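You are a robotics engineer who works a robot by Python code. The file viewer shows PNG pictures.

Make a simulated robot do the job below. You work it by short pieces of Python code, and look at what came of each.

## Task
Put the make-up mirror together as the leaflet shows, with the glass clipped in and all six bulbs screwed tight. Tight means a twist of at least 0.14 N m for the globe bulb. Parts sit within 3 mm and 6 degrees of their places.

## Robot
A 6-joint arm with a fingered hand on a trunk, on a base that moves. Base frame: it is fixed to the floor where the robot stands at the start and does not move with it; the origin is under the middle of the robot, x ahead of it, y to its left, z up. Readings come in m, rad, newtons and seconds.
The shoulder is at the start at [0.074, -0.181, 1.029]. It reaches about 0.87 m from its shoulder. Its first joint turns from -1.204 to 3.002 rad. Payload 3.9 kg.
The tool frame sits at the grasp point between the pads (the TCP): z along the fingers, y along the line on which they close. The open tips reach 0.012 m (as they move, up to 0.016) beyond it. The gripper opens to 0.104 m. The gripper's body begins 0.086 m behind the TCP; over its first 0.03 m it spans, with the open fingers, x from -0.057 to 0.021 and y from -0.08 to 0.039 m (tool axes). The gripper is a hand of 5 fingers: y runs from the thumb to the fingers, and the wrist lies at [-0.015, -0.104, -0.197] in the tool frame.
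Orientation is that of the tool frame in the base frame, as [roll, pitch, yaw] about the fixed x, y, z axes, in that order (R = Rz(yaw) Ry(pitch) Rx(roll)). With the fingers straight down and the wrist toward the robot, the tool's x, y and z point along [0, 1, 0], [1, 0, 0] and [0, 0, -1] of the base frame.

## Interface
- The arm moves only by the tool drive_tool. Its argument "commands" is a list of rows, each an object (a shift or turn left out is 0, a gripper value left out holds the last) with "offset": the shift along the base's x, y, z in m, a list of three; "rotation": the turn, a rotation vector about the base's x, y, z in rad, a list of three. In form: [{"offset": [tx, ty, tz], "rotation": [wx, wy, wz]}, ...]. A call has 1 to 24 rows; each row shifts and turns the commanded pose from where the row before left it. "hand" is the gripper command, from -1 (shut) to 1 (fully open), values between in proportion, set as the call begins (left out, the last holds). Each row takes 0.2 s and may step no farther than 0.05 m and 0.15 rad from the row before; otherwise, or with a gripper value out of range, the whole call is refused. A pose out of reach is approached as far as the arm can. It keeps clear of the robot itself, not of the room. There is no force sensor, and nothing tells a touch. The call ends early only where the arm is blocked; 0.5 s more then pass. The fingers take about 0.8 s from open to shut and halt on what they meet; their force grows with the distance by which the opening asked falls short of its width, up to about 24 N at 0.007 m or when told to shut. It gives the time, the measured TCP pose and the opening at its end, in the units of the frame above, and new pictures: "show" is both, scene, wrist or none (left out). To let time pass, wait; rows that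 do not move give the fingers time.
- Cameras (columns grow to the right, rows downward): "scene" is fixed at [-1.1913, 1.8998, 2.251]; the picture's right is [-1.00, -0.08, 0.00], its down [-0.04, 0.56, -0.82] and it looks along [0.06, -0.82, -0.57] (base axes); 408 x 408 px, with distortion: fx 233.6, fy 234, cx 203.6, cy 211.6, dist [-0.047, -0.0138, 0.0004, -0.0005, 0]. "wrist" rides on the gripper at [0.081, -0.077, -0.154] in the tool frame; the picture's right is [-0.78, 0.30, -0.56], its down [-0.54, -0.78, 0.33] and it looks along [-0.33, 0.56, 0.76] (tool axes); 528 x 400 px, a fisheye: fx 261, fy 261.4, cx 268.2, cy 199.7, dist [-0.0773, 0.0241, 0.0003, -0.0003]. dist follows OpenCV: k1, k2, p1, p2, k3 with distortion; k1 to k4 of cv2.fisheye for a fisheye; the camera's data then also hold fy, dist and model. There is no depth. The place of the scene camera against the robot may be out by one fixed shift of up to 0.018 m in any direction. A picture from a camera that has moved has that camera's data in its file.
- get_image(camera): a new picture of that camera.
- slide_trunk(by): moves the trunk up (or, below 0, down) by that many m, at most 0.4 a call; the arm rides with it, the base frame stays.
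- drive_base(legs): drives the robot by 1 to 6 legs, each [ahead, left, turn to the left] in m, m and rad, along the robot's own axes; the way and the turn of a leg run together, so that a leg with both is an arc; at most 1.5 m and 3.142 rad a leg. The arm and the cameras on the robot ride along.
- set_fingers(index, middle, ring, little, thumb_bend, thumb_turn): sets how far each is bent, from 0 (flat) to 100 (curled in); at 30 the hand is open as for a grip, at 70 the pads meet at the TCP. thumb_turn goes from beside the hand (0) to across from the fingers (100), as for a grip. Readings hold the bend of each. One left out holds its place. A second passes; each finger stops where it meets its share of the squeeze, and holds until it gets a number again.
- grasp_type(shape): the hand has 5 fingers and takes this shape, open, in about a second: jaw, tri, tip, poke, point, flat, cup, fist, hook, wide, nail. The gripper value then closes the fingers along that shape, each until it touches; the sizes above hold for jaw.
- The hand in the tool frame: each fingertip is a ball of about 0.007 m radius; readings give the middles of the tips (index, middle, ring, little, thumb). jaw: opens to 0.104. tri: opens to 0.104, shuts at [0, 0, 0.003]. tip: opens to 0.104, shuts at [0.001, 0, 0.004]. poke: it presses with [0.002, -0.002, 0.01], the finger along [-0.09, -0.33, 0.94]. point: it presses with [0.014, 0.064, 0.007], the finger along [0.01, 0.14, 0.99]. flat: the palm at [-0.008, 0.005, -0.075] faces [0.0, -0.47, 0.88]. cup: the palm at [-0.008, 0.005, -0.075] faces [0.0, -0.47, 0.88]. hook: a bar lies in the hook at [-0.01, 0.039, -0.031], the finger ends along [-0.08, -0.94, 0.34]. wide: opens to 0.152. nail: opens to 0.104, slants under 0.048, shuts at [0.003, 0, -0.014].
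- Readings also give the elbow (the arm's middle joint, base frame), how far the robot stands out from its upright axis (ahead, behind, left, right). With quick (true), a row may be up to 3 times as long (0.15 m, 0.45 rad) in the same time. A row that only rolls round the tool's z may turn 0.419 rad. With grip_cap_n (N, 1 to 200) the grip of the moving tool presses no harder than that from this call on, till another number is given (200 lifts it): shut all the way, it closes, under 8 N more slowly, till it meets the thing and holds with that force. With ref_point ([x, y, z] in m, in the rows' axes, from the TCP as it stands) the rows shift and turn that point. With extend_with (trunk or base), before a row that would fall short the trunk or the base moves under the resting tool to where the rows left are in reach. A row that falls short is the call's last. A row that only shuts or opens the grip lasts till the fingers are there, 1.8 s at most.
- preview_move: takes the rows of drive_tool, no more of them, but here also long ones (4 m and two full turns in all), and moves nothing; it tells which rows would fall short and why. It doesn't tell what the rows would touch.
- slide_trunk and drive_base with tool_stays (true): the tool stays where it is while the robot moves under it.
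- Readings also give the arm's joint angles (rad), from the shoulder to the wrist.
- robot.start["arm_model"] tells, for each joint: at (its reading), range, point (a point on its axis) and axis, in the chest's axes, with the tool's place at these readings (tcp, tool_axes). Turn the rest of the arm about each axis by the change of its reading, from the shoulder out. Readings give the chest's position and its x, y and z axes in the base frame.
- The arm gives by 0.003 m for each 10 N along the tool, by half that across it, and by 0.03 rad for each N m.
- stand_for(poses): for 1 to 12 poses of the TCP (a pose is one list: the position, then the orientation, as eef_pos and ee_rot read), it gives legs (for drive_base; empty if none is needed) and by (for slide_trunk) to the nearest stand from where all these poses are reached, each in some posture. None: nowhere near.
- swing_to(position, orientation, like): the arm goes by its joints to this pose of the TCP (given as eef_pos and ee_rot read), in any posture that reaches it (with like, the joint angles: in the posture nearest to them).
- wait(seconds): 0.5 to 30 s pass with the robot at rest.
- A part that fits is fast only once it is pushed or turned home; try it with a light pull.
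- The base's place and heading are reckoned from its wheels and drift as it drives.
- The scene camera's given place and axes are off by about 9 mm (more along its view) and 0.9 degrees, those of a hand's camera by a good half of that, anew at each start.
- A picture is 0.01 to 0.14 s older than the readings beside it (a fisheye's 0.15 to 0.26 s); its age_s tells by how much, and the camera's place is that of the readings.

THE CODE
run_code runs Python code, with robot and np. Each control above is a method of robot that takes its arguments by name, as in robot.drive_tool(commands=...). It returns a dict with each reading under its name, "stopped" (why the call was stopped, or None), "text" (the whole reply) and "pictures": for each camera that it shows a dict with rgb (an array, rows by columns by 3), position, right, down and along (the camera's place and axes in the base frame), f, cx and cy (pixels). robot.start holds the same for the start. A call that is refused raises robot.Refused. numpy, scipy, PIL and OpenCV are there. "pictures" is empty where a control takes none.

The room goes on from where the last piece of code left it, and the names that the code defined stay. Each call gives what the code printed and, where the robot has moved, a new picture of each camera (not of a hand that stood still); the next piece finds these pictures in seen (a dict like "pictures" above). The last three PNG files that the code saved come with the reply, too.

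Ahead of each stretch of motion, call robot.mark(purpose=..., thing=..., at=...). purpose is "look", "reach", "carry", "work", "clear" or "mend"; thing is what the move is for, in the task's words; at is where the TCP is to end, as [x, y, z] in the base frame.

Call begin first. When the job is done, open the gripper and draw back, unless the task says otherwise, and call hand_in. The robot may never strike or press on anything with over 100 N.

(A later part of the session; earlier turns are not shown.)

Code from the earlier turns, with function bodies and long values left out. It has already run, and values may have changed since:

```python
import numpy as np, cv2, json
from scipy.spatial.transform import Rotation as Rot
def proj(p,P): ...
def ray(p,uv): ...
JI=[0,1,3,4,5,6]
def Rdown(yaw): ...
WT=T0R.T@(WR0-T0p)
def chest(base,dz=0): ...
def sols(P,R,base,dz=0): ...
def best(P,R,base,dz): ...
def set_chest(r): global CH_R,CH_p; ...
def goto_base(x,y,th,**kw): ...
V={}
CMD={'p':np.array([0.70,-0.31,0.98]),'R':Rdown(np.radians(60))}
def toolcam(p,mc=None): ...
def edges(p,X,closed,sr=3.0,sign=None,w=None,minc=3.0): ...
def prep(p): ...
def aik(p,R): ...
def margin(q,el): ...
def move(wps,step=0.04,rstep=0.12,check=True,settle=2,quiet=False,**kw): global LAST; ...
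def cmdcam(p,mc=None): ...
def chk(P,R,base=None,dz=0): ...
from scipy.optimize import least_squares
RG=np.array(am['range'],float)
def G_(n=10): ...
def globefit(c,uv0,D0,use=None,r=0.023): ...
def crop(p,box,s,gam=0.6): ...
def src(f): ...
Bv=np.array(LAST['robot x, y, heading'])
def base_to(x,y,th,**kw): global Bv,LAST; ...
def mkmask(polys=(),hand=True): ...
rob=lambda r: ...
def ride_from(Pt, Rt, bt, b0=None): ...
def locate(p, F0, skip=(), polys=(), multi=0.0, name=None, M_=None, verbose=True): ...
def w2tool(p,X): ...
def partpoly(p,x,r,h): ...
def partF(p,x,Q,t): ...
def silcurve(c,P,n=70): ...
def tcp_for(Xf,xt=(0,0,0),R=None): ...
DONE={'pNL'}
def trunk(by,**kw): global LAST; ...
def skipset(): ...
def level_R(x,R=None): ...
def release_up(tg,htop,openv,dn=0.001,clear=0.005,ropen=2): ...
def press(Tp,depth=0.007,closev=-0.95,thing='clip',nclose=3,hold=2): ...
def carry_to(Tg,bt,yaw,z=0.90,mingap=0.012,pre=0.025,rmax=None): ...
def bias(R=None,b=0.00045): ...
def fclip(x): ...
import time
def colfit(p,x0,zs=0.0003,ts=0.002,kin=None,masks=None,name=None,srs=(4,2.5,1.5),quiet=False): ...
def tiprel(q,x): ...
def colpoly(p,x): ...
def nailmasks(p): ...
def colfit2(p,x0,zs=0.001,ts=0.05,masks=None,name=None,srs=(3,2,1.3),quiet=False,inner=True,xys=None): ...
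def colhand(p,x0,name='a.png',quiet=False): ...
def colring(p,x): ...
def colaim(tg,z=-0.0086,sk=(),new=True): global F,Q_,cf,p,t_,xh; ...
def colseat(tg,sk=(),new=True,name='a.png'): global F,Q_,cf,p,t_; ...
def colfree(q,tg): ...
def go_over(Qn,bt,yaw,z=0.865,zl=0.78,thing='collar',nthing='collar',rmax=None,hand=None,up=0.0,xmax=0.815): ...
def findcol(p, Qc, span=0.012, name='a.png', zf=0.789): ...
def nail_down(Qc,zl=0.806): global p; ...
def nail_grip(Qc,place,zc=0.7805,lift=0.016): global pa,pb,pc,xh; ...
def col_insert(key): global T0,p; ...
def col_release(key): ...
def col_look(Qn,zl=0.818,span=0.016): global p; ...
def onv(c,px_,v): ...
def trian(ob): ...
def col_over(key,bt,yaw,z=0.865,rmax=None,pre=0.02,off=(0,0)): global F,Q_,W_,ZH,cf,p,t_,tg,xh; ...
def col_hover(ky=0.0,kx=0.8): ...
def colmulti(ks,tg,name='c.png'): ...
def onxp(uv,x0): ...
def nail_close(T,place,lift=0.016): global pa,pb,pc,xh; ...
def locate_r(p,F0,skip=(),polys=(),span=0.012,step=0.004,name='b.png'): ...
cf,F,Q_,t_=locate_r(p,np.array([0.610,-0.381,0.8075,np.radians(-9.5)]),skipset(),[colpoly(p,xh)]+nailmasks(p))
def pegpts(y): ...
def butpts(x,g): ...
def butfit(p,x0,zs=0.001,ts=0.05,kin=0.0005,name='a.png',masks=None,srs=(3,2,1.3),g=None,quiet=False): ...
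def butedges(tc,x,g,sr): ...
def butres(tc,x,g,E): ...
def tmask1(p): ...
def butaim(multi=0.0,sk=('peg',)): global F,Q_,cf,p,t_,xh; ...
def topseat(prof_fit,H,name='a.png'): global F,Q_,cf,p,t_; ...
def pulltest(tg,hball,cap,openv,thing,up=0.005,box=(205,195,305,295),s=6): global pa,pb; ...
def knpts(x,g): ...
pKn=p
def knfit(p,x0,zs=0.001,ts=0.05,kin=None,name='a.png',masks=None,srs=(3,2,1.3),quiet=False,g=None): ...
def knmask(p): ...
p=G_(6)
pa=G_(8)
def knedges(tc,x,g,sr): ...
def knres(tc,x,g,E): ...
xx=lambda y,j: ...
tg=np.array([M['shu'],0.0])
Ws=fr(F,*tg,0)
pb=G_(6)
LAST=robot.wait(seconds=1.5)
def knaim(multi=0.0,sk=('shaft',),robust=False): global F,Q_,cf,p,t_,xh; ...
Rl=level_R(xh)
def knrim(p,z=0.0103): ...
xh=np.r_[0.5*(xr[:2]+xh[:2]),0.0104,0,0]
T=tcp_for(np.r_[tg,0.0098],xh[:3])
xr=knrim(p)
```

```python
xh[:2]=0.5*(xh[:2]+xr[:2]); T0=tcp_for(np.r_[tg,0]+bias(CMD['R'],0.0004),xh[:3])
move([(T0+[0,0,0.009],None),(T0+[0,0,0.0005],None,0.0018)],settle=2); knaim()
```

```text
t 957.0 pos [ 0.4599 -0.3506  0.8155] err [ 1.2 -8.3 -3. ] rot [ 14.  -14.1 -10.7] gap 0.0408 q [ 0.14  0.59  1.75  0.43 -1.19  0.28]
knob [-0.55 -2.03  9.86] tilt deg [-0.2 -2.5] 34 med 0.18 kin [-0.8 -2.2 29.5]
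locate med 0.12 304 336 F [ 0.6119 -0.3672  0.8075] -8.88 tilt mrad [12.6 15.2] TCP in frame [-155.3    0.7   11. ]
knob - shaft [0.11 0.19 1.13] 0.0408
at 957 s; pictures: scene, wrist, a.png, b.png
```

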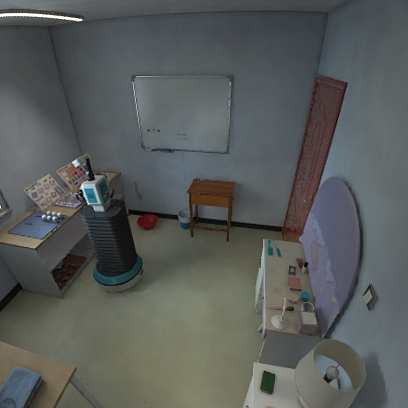

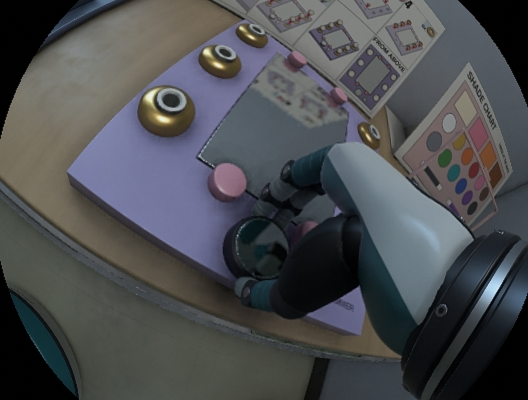

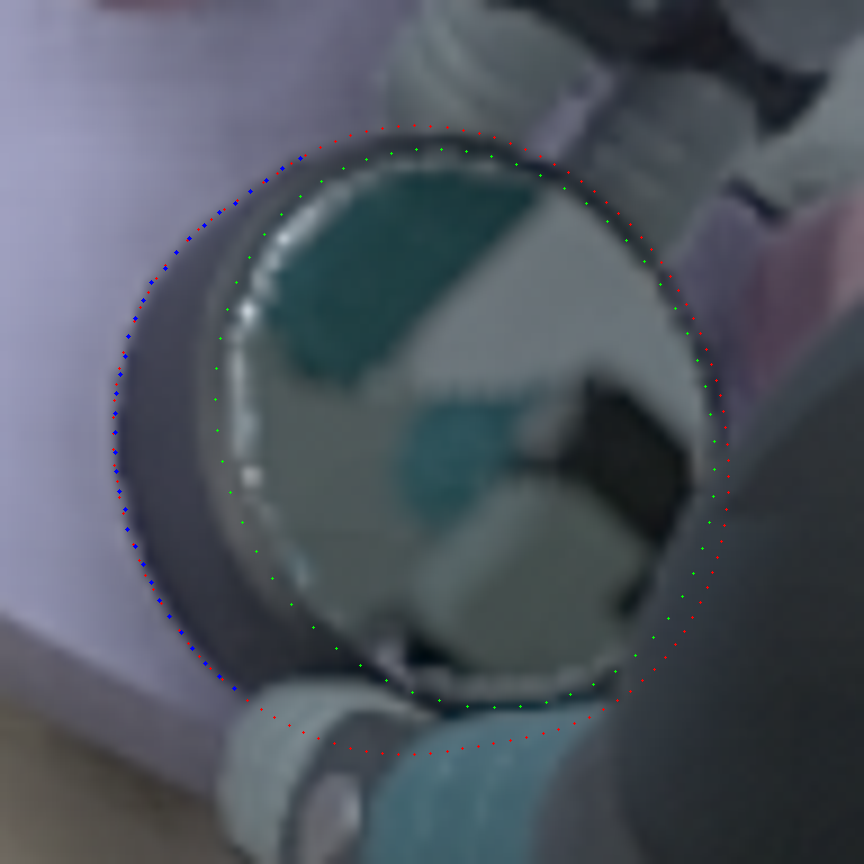

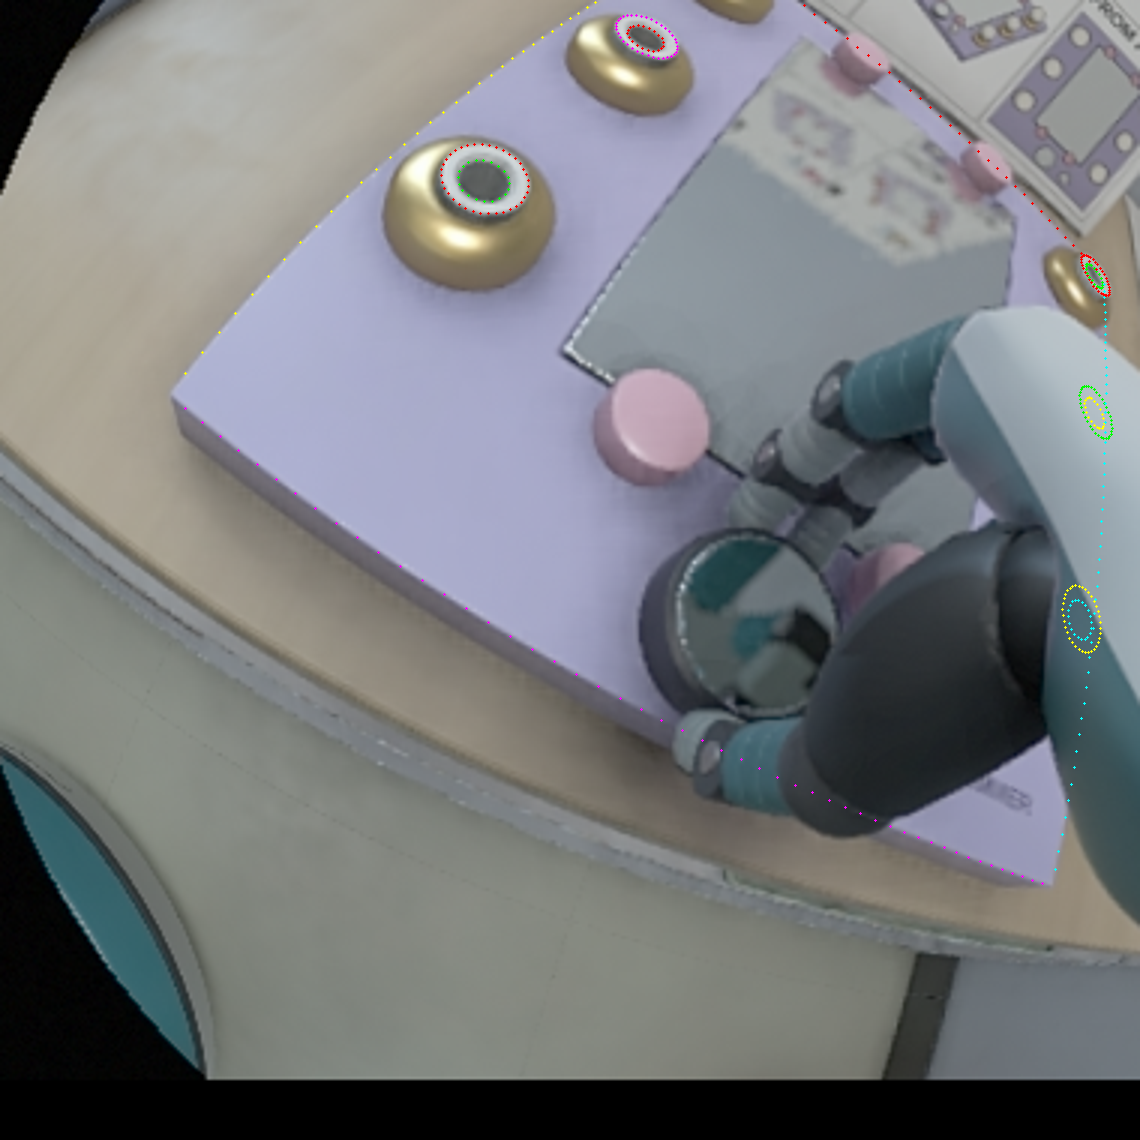

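```python
Tp=release_up(tg,0.0152,0.0,dn=0.0,clear=0.004)
press(Tp,depth=0.008,closev=-0.65,thing='knob',nclose=2)
move([(Tp+[0,0,0.005],None,0.007)],settle=0,quiet=True)
move([],check=False,settle=3,hand=0.0,grip_cap_n=200)
def knseat():
    global p,cf,F,Q_,t_
    p=G_(10); X=np.r_[tg,0]; xt=w2tool(p,Q_@X+t_)
    cf,F,Q_,t_=locate(p,F,skip=skipset()+('shaft',),polys=[partpoly(p,xt,0.0245,0.0147)]); xt=w2tool(p,Q_@X+t_)
    n_=p['cR'].T@(-Q_[:,2]); tl=np.r_[-n_[1],n_[0]]
    a=knfit(p,np.r_[xt,tl],zs=0.00005,ts=0.002,quiet=True); print('if down',np.round((partF(p,a,Q_,t_)-X)*1000,2),round(knfit.med,2))
knseat()
pulltest(tg,0.0085,4,0.0,'knob',box=(200,185,320,305),s=5)
xa=knfit(pa,np.r_[0.0005,-0.0005,0.0115,0,0],zs=0.003,ts=0.003,kin=0.001,name=None,srs=(5,3,1.3)); xb=knfit(pb,np.r_[0.0005,-0.0005,0.014,0,0],zs=0.004,ts=0.003,kin=0.001,srs=(6,4,2,1.3),name='b.png')
```

```text
t 959.7 pos [ 0.4568 -0.3504  0.8344] err [ 1.2 -7.9 -2.8] rot [  8.1 -12.1 -12.7] gap 0.0522 q [ 0.13  0.64  1.81  0.47 -1.21  0.32]
t 963.1 pos [ 0.4563 -0.3514  0.8298] err [ 0.7 -8.9  4.6] rot [  6.9 -13.9  -8.7] gap 0.0184 q [ 0.13  0.63  1.79  0.47 -1.2   0.31]
t 965.3 pos [ 0.4577 -0.3494  0.8365] err [ 2.1 -6.9 -1.7] rot [ 10.4 -10.4 -14.7] gap 0.0512 q [ 0.13  0.64  1.81  0.48 -1.22  0.32]
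locate med 0.11 305 346 F [ 0.6121 -0.3674  0.807 ] -8.83 tilt mrad [9.4 9.8] TCP in frame [-158.7    0.2   31.2]
if down [-0.08  0.08  0.03] 0.21
t 967.7 pos [ 0.4573 -0.3522  0.8162] err [ 0.3 -8.5 -2.8] rot [ 10.4 -10.4 -14.7] gap 0.0442 q [ 0.12  0.61  1.76  0.46 -1.17  0.3 ]
t 969.0 pos [ 0.4583 -0.3505  0.8241] err [ 1.3 -6.8  0.1] rot [  9.1 -12.2 -10.7] gap 0.0395 q [ 0.13  0.62  1.78  0.46 -1.18  0.3 ]
knob [ 2.32 -0.94 10.71] tilt deg [-0.1 -0.2] 36 med 0.19 kin [ 1.8 -0.5 30.2]
knob [ 0.92 -0.8  17.55] tilt deg [-0.  -0.2] 35 med 0.19 kin [ 2.2 -0.6 28.4]
at 969 s; pictures: scene, wrist, a.png, c.png, b.png
```

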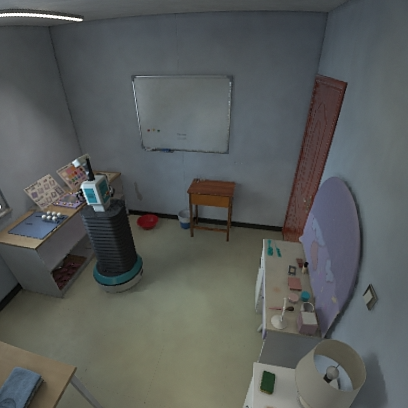

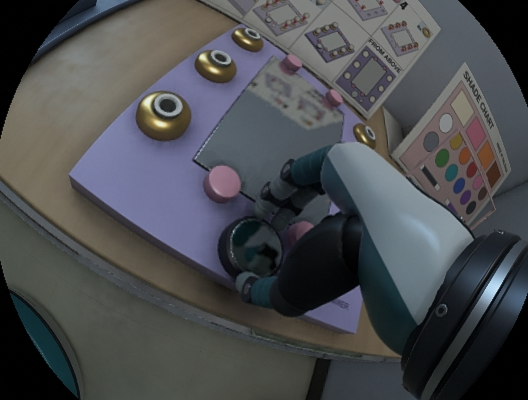

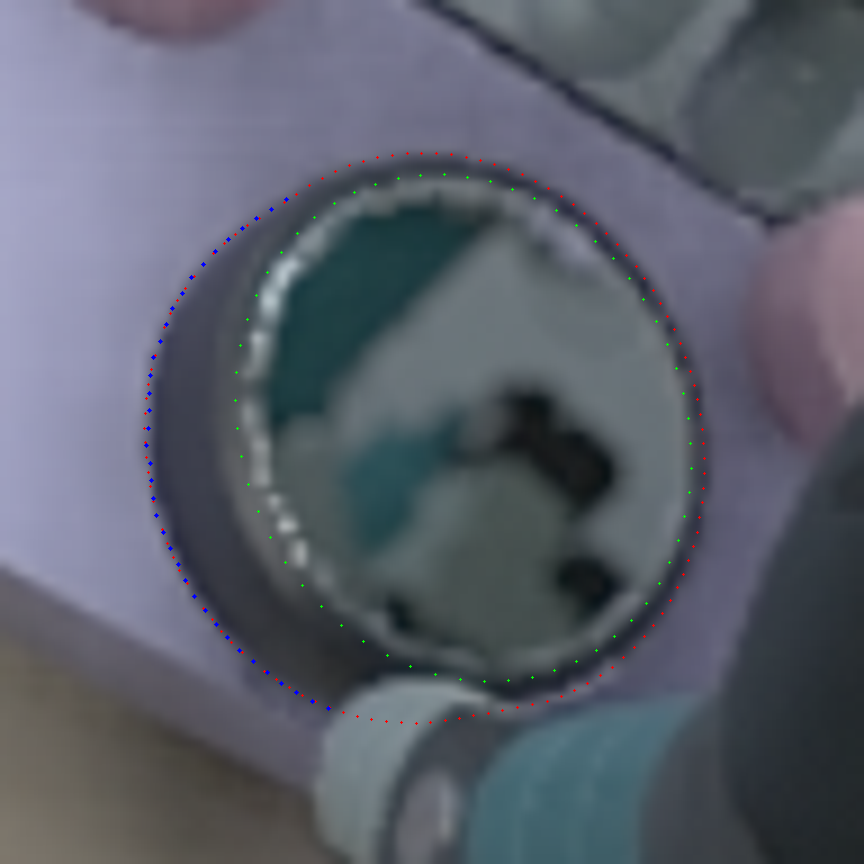

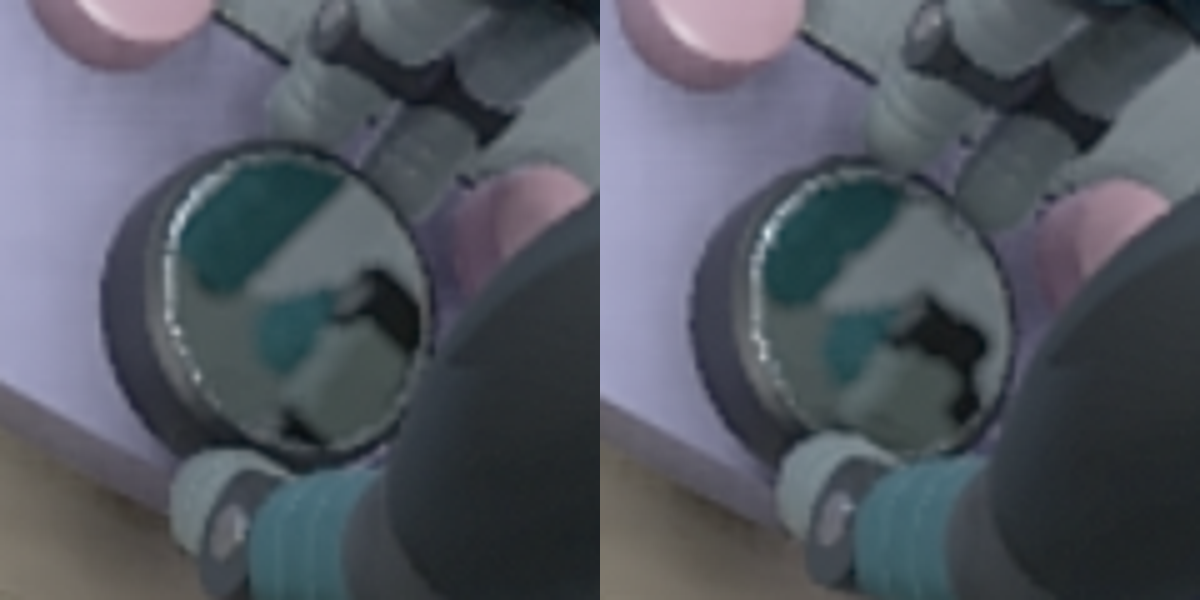

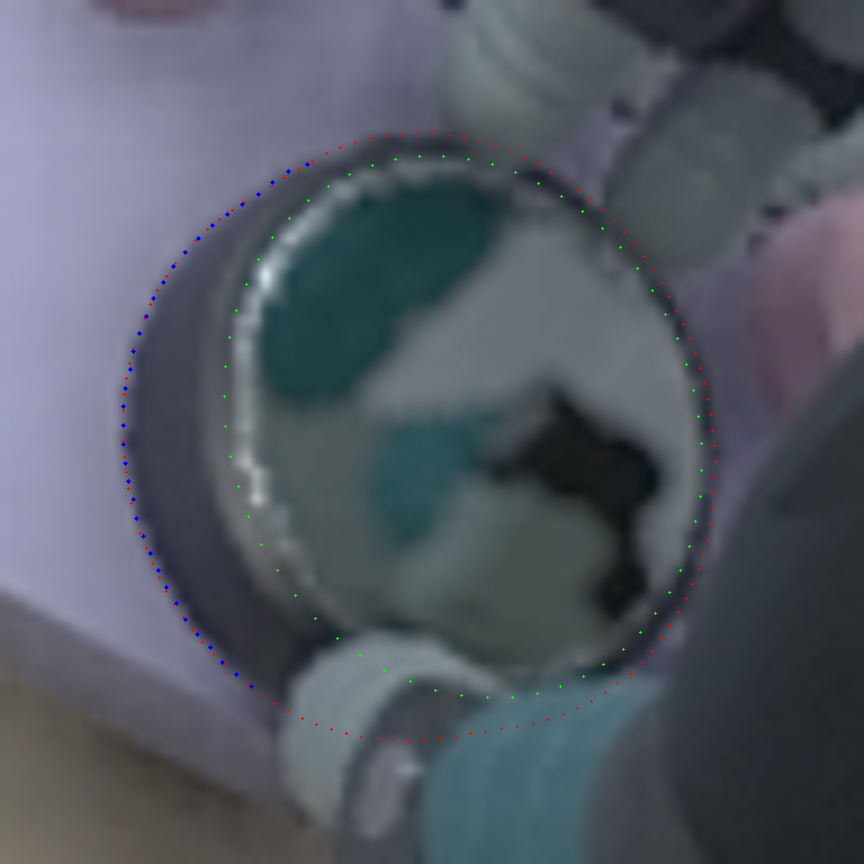

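```python
DONE.add('shaft')
am=robot.start['arm_model']; print(am if not isinstance(am,dict) else {k:v for k,v in am.items()})
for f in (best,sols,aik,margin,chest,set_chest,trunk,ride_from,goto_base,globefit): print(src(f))
print(RG,JI,WT)
```

```text
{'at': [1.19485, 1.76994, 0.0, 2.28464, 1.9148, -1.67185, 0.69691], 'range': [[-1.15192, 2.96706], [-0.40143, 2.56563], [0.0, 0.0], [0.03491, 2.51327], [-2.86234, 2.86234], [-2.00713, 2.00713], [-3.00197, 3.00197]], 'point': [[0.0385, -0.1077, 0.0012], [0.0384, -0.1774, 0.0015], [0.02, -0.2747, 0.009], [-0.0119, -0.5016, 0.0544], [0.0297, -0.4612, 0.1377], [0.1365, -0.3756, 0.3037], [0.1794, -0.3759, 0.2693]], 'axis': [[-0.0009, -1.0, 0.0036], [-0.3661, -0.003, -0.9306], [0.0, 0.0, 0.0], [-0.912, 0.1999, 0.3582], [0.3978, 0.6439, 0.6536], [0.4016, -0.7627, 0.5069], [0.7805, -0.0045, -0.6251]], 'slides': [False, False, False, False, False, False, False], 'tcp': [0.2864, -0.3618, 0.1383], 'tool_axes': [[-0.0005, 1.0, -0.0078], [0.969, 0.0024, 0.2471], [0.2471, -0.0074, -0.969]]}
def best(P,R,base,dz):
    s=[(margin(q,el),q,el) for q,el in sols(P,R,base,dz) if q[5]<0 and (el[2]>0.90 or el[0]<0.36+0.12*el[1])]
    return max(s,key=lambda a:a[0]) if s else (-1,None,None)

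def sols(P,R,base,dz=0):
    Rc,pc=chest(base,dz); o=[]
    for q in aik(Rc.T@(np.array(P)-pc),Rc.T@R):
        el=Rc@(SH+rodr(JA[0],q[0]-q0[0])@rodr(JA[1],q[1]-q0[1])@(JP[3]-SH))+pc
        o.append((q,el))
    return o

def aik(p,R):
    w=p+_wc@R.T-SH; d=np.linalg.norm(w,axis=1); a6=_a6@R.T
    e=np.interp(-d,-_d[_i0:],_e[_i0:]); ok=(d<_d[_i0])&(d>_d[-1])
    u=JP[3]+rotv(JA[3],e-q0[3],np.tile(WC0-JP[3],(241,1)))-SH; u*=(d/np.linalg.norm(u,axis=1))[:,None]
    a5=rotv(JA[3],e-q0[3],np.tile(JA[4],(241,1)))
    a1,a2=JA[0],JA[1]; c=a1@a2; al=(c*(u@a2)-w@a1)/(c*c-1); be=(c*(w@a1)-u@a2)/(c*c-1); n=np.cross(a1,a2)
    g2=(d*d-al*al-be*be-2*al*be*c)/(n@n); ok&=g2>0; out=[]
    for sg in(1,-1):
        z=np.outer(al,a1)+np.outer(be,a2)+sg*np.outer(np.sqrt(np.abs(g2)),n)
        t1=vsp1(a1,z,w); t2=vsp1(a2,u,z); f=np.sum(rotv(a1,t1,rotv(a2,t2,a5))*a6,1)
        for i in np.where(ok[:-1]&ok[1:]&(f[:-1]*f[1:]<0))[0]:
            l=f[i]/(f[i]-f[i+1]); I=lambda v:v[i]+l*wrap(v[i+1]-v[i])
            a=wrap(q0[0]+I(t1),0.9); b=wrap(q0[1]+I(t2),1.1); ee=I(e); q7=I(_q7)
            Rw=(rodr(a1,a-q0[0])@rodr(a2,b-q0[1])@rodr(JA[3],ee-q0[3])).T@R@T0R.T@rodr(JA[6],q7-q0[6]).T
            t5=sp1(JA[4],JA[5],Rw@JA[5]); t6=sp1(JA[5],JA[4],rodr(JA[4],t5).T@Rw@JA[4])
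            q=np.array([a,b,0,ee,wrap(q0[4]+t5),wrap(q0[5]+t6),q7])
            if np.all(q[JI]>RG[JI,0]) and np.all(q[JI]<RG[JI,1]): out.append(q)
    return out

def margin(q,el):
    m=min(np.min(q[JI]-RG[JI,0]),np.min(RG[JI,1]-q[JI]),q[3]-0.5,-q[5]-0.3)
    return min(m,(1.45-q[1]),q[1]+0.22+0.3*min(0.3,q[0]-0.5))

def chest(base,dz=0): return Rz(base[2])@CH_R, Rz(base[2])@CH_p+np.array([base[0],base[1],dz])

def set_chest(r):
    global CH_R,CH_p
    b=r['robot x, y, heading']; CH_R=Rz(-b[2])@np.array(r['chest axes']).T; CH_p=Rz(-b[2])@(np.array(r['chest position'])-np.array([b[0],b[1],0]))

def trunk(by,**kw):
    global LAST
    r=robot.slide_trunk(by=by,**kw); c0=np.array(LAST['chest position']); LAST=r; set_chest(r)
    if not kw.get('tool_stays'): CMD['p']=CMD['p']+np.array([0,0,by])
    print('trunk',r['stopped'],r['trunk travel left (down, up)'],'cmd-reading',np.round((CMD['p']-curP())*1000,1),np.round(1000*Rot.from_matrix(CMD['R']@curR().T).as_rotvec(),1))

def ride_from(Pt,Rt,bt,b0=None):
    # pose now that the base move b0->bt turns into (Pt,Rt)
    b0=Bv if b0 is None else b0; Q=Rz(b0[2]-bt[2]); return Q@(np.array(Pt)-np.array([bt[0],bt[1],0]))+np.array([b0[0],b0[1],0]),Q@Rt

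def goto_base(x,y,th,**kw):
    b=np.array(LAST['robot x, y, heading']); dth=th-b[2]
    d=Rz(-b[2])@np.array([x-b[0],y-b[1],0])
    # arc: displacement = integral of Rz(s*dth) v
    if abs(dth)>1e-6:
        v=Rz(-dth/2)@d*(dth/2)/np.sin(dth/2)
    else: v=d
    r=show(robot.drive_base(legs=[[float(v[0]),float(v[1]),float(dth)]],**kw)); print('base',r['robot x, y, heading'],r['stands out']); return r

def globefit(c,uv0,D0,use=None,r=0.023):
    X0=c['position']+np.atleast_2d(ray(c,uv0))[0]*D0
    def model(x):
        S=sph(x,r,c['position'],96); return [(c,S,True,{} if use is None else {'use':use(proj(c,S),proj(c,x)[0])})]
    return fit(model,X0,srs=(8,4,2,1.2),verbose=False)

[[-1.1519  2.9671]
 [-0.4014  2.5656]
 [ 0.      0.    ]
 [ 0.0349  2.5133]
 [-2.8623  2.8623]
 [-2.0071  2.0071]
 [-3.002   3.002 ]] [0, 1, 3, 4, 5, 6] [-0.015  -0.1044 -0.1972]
at 969 s; pictures: none, as the robot has not moved
```

```python
def Rlean2(yaw,tilt):  # tilt>0: the wrist comes up over the TCP
    return Rdown(np.radians(yaw))@Rot.from_rotvec([np.radians(tilt),0,0]).as_matrix()
print((Rlean2(0,20)@WT).round(3))
def yawspan(P,base,dz,tilt=0,step=10,th=0.12,lo=-170,hi=171):
    ys=np.arange(lo,hi,step); S=[]
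    for a in ys:
        S.append([(margin(q,el),q,el) for q,el in sols(np.array(P,float),Rlean2(a,tilt),np.array(base),dz) if q[5]<0])
    best_=(0,None,None,None)
    for i in range(len(ys)):
        for m,q,el in S[i]:
            if m<th: continue
            j=i; qq=q; dq=0; zmin=el[2]
            while j+1<len(ys):
                c=[s for s in S[j+1] if s[0]>=th and np.abs(s[1]-qq).max()<0.45*step/10]
                if not c: break
                dq=max(dq,np.abs(c[0][1]-qq).max()); qq=c[0][1]; zmin=min(zmin,c[0][2][2]); j+=1
            if ys[j]-ys[i]>best_[0]: best_=(int(ys[j]-ys[i]),int(ys[i]),int(ys[j]),round(float(zmin),2))
    return best_
t0=time.time()
for dz in (0,0.08):
  for r in (0.5,0.58,0.66,0.74):
    print(dz,r,[(b,yawspan([r*np.cos(np.radians(b)),r*np.sin(np.radians(b)),0.86],(0,0,0),dz)) for b in (-60,-50,-40,-30,-20)])
print(time.time()-t0)
```

```text
[-0.031 -0.015  0.221]
0 0.5 [(-60, (0, None, None, None)), (-50, (30, -70, -40, 0.91)), (-40, (140, -50, 90, 0.89)), (-30, (80, 0, 80, 0.9)), (-20, (30, 40, 70, 0.91))]
0 0.58 [(-60, (0, None, None, None)), (-50, (40, -80, -40, 0.93)), (-40, (160, -80, 80, 0.91)), (-30, (120, -40, 80, 0.91)), (-20, (70, 10, 80, 0.93))]
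0 0.66 [(-60, (10, -100, -90, 1.04)), (-50, (70, -90, -20, 0.95)), (-40, (180, -100, 80, 0.94)), (-30, (190, -110, 80, 0.94)), (-20, (110, -30, 80, 0.96))]
0 0.74 [(-60, (50, -120, -70, 1.01)), (-50, (180, -130, 50, 0.98)), (-40, (140, -100, 40, 0.98)), (-30, (110, -70, 40, 0.99)), (-20, (70, -40, 30, 1.03))]
0.08 0.5 [(-60, (50, -100, -50, 1.02)), (-50, (100, -90, 10, 0.98)), (-40, (140, -40, 100, 0.98)), (-30, (90, 0, 90, 0.97)), (-20, (50, 40, 90, 0.98))]
0.08 0.58 [(-60, (40, -100, -60, 1.05)), (-50, (200, -100, 100, 0.99)), (-40, (200, -110, 90, 0.98)), (-30, (130, -40, 90, 0.98)), (-20, (100, 10, 110, 1.0))]
0.08 0.66 [(-60, (70, -120, -50, 1.05)), (-50, (200, -120, 80, 1.02)), (-40, (200, -130, 70, 1.01)), (-30, (170, -100, 70, 1.01)), (-20, (90, -30, 60, 1.03))]
0.08 0.74 [(-60, (170, -140, 30, 1.06)), (-50, (140, -110, 30, 1.05)), (-40, (120, -90, 30, 1.05)), (-30, (70, -50, 20, 1.07)), (-20, (0, None, None, None))]
5.576600074768066
at 969 s; pictures: none, as the robot has not moved
```

```python
q=V[362]; c=cmdcam(q); BU={}
for nm,uv in (('b6',(152,185)),('b3',(192,102)),('b5',(57,140)),('b2',(116,66))):
    d=ray(c,uv)[0]; D0=(0.839-c['position'][2])/d[2]
    X=globefit(c,uv,D0,use=lambda S,ct: S[:,1]<ct[1]+8); BU[nm]=X; print(nm,np.round(X,4))
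c=cmdcam(pKn)
for nm,uv in (('b1',(306,364)),('b2',(357,326))):
    d=ray(c,uv)[0]; D0=(0.839-c['position'][2])/d[2]; print(nm,np.round(c['position']+d*D0,4))
crop(V[365],(0,0,280,240),4,0.6).save('a.png'); crop(V[372],(0,0,220,150),5,0.6).save('b.png')
for nm,B,bs in (('b3',(0.668,0.045),(0.08,0.0)),('b6',(0.657,-0.03),(0.08,-0.05)),('b2',(0.6,0.055),(0.03,0.02)),('b1',(0.53,0.065),(-0.02,0.05))):
    for th in (0.7,0.8,0.9): print(nm,th,[(y,float(chk(np.r_[B,0.84],Rdown(np.radians(y)),(*bs,th),0.08)[0]),float(chk(np.r_[B,0.955],Rdown(np.radians(y)),(*bs,th),0.08)[0])) for y in (20,39)])
```

```text
b6 [ 0.6609 -0.0356  0.8336]
b3 [0.671  0.0407 0.8324]
b5 [ 0.5897 -0.0264  0.833 ]
b2 [0.6    0.0499 0.8321]
b1 [0.5315 0.0612 0.839 ]
b2 [0.6014 0.0513 0.839 ]
b3 0.7 [(20, 0.35, 0.46), (39, 0.46, 0.52)]
b3 0.8 [(20, 0.47, 0.46), (39, 0.59, 0.44)]
b3 0.9 [(20, 0.59, 0.37), (39, 0.64, -1.0)]
b6 0.7 [(20, 0.39, 0.46), (39, 0.51, 0.45)]
b6 0.8 [(20, 0.51, 0.38), (39, 0.64, 0.38)]
b6 0.9 [(20, 0.61, -1.0), (39, 0.55, -1.0)]
b2 0.7 [(20, 0.34, 0.45), (39, 0.46, 0.44)]
b2 0.8 [(20, 0.46, 0.38), (39, 0.59, 0.37)]
b2 0.9 [(20, 0.59, 0.3), (39, 0.6, -1.0)]
b1 0.7 [(20, 0.34, 0.37), (39, 0.48, 0.35)]
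b1 0.8 [(20, 0.47, 0.29), (39, 0.57, 0.27)]
b1 0.9 [(20, 0.53, -1.0), (39, 0.53, -1.0)]
at 969 s; pictures: a.png, b.png
```

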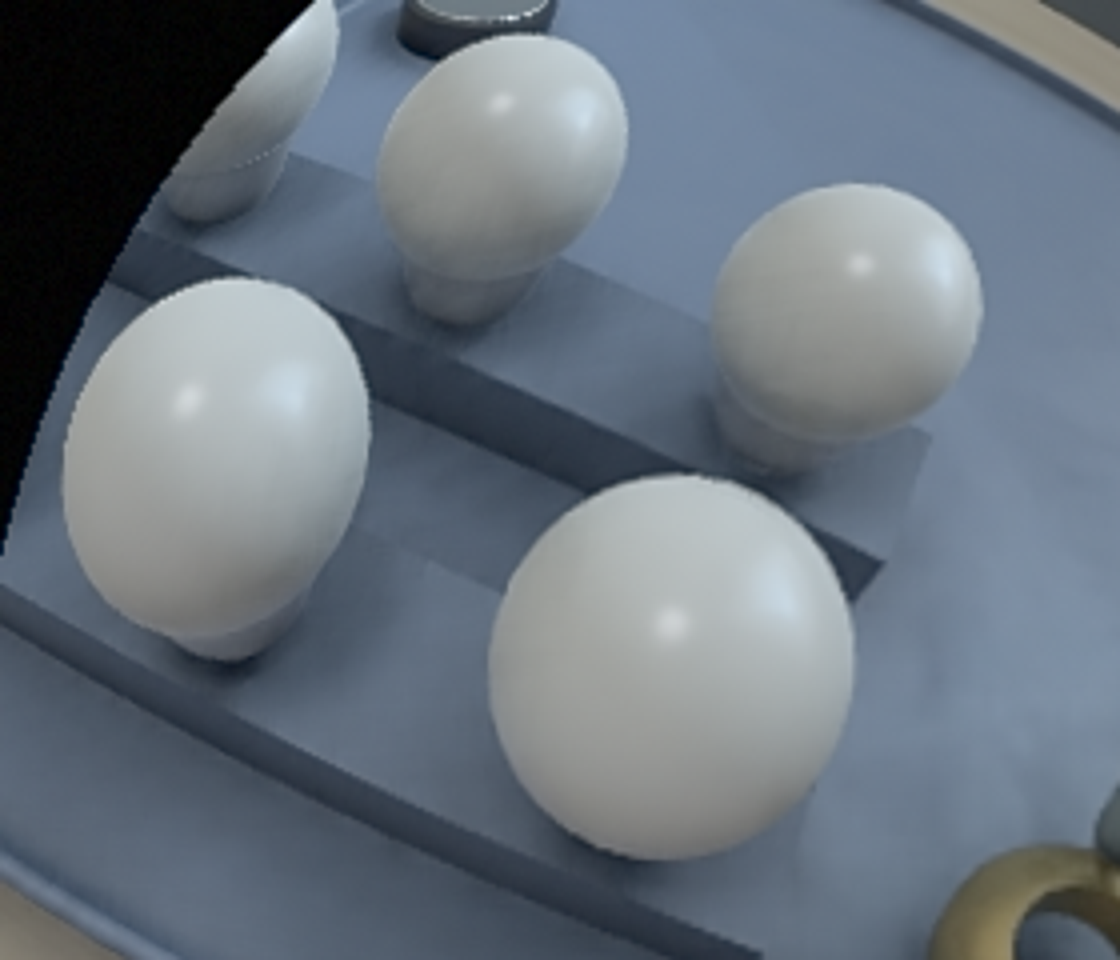

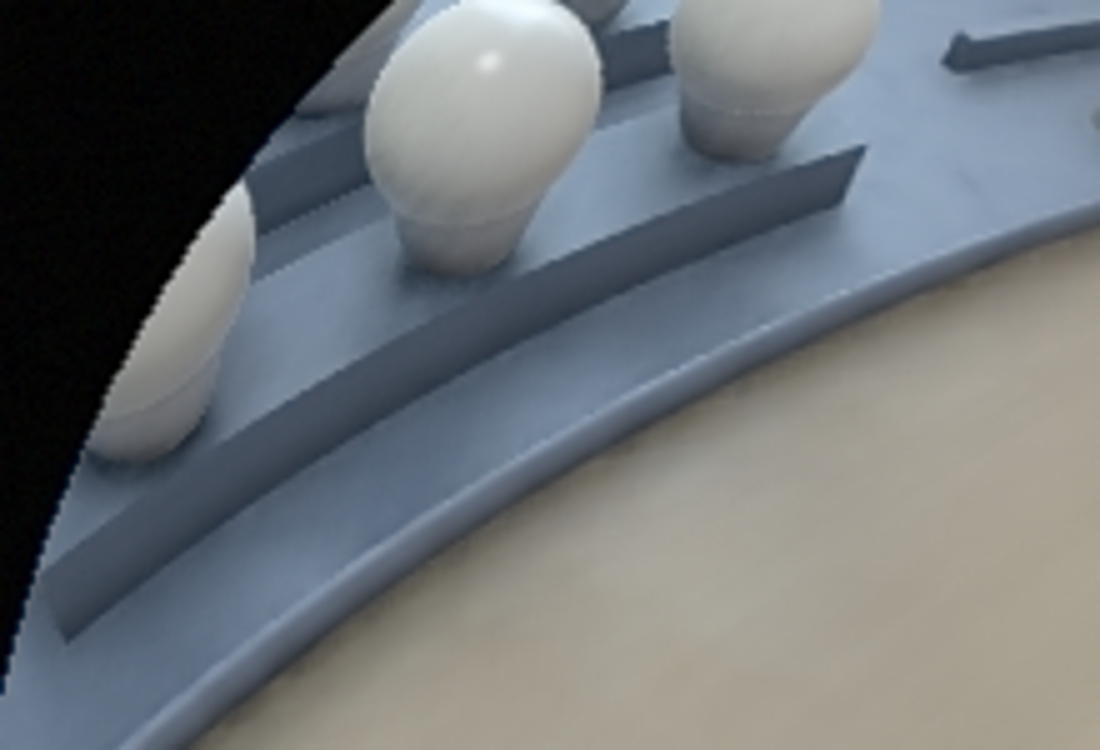

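```python
import time
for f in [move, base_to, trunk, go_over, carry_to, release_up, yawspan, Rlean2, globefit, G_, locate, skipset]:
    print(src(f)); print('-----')
print(CMD, Bv, F)
print({k:v for k,v in LAST.items() if k not in('pictures','text')})
```

```text
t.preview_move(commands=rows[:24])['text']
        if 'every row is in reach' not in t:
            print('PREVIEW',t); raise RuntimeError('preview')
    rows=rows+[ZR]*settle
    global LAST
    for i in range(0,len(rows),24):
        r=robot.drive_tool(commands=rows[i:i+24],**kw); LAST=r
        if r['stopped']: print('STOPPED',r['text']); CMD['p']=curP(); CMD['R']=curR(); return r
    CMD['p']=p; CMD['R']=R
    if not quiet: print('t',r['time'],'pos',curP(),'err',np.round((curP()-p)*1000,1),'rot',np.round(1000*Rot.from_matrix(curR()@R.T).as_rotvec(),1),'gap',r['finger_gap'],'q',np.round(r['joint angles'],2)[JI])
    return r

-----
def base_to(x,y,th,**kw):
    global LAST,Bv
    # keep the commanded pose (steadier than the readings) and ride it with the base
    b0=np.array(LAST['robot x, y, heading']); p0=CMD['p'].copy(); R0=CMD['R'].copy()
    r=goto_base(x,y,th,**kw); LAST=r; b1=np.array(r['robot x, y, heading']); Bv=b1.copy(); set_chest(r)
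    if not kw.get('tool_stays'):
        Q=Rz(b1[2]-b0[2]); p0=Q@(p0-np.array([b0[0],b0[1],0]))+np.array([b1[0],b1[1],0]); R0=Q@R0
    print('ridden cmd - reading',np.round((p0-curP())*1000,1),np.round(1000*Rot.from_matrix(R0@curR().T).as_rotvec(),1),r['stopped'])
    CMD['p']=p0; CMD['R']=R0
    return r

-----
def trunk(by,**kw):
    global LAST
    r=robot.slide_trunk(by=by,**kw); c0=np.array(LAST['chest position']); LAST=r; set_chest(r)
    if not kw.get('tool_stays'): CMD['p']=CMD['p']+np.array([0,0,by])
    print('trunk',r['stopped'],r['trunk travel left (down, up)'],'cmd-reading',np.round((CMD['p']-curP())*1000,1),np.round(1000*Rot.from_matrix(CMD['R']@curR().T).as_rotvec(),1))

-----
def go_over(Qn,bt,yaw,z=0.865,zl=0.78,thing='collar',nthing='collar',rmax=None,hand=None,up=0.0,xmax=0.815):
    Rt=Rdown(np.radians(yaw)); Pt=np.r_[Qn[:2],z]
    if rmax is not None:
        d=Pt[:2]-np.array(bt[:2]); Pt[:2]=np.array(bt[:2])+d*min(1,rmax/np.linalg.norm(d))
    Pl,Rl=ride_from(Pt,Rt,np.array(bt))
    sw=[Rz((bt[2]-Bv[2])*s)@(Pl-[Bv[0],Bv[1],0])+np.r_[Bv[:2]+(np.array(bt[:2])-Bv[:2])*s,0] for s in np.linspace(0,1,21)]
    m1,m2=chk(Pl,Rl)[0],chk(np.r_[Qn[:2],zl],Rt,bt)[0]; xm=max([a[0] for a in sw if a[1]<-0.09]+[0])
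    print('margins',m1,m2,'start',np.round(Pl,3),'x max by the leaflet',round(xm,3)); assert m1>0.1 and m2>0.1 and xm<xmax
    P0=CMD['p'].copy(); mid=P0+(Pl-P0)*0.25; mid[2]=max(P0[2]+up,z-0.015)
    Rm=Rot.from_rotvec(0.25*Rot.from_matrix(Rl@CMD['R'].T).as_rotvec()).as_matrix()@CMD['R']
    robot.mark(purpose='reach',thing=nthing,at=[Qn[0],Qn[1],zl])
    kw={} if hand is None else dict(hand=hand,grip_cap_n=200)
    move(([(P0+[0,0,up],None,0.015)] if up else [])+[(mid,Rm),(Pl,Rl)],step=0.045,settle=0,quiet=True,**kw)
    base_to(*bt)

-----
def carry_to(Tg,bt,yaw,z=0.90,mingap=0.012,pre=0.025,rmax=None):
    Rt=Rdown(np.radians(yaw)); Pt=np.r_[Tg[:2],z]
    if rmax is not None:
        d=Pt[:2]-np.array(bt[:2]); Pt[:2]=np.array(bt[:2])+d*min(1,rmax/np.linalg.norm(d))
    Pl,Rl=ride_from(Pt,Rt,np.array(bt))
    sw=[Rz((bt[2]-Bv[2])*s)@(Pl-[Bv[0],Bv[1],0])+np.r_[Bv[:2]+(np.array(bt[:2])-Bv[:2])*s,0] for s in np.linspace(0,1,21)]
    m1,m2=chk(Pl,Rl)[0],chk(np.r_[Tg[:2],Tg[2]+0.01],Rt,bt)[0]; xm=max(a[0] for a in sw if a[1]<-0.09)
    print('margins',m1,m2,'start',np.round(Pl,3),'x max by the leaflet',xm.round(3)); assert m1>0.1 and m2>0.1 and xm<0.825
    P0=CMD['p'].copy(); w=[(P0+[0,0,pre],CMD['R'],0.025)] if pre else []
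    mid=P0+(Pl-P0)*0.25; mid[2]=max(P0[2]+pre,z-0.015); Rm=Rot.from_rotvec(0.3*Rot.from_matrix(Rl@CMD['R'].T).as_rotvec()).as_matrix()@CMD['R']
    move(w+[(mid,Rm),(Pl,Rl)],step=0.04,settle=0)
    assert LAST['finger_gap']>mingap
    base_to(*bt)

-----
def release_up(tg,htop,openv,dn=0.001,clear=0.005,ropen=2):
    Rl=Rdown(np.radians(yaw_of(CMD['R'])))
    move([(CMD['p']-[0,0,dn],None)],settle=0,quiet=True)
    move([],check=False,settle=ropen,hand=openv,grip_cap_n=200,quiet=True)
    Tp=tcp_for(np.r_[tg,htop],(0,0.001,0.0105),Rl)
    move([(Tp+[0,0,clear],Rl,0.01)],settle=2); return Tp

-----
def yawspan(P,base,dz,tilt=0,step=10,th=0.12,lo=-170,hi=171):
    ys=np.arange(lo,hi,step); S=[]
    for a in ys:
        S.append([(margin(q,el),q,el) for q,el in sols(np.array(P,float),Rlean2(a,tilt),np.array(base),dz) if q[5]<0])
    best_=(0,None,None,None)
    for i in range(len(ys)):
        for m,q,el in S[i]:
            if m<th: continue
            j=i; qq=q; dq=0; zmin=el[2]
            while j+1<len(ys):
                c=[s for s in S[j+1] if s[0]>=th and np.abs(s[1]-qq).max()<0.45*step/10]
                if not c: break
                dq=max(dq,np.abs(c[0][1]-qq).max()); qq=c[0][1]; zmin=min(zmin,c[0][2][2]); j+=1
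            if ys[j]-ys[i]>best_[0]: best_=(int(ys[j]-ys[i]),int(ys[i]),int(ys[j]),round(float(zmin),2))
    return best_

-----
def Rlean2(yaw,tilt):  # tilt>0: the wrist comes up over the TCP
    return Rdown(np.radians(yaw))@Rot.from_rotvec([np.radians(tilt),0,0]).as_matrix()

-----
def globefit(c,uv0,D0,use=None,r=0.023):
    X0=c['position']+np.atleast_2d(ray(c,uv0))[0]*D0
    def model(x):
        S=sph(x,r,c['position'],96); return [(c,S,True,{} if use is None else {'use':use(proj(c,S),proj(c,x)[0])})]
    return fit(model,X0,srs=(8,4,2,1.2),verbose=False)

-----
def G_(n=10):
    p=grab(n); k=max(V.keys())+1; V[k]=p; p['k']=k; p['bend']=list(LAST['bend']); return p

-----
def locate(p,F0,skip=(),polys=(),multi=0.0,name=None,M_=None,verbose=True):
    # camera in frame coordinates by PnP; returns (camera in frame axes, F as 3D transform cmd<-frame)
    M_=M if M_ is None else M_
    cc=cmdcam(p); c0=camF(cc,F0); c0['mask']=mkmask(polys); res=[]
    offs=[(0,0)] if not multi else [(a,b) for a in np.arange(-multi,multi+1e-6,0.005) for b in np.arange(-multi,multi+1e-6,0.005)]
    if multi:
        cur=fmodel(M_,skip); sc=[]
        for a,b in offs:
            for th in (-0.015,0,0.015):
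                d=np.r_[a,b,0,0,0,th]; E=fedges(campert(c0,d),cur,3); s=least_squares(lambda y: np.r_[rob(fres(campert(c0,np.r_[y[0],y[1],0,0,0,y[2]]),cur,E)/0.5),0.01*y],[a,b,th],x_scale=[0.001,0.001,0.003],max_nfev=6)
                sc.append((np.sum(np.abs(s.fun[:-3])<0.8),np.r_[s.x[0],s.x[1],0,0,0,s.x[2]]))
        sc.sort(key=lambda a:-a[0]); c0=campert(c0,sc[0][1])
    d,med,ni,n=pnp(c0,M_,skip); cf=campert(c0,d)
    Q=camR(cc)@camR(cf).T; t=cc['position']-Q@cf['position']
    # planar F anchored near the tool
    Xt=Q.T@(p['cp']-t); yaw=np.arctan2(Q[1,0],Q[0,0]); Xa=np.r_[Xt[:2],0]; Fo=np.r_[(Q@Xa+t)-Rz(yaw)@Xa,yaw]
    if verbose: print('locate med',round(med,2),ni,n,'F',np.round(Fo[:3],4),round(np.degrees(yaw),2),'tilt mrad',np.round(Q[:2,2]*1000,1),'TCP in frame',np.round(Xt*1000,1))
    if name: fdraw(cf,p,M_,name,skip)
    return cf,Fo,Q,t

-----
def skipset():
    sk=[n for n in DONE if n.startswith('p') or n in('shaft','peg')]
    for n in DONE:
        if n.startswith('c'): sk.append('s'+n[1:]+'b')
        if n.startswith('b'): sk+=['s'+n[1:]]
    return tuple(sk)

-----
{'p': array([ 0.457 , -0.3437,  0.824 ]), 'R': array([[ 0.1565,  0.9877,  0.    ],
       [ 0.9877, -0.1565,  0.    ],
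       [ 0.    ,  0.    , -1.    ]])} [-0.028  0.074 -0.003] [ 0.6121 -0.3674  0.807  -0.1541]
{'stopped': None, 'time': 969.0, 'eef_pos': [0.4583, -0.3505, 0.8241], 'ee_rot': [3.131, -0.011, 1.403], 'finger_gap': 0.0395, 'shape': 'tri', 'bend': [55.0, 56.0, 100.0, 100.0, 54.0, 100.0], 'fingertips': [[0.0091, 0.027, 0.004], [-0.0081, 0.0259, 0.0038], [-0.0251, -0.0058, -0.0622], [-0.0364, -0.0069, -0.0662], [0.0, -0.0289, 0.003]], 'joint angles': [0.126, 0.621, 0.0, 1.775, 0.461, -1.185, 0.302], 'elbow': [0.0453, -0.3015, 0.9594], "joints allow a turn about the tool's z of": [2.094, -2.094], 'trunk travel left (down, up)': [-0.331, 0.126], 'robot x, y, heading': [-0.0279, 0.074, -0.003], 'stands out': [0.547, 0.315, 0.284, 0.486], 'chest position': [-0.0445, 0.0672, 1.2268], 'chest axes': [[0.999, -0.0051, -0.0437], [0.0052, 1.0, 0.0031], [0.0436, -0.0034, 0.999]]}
at 969 s; pictures: none, as the robot has not moved
```

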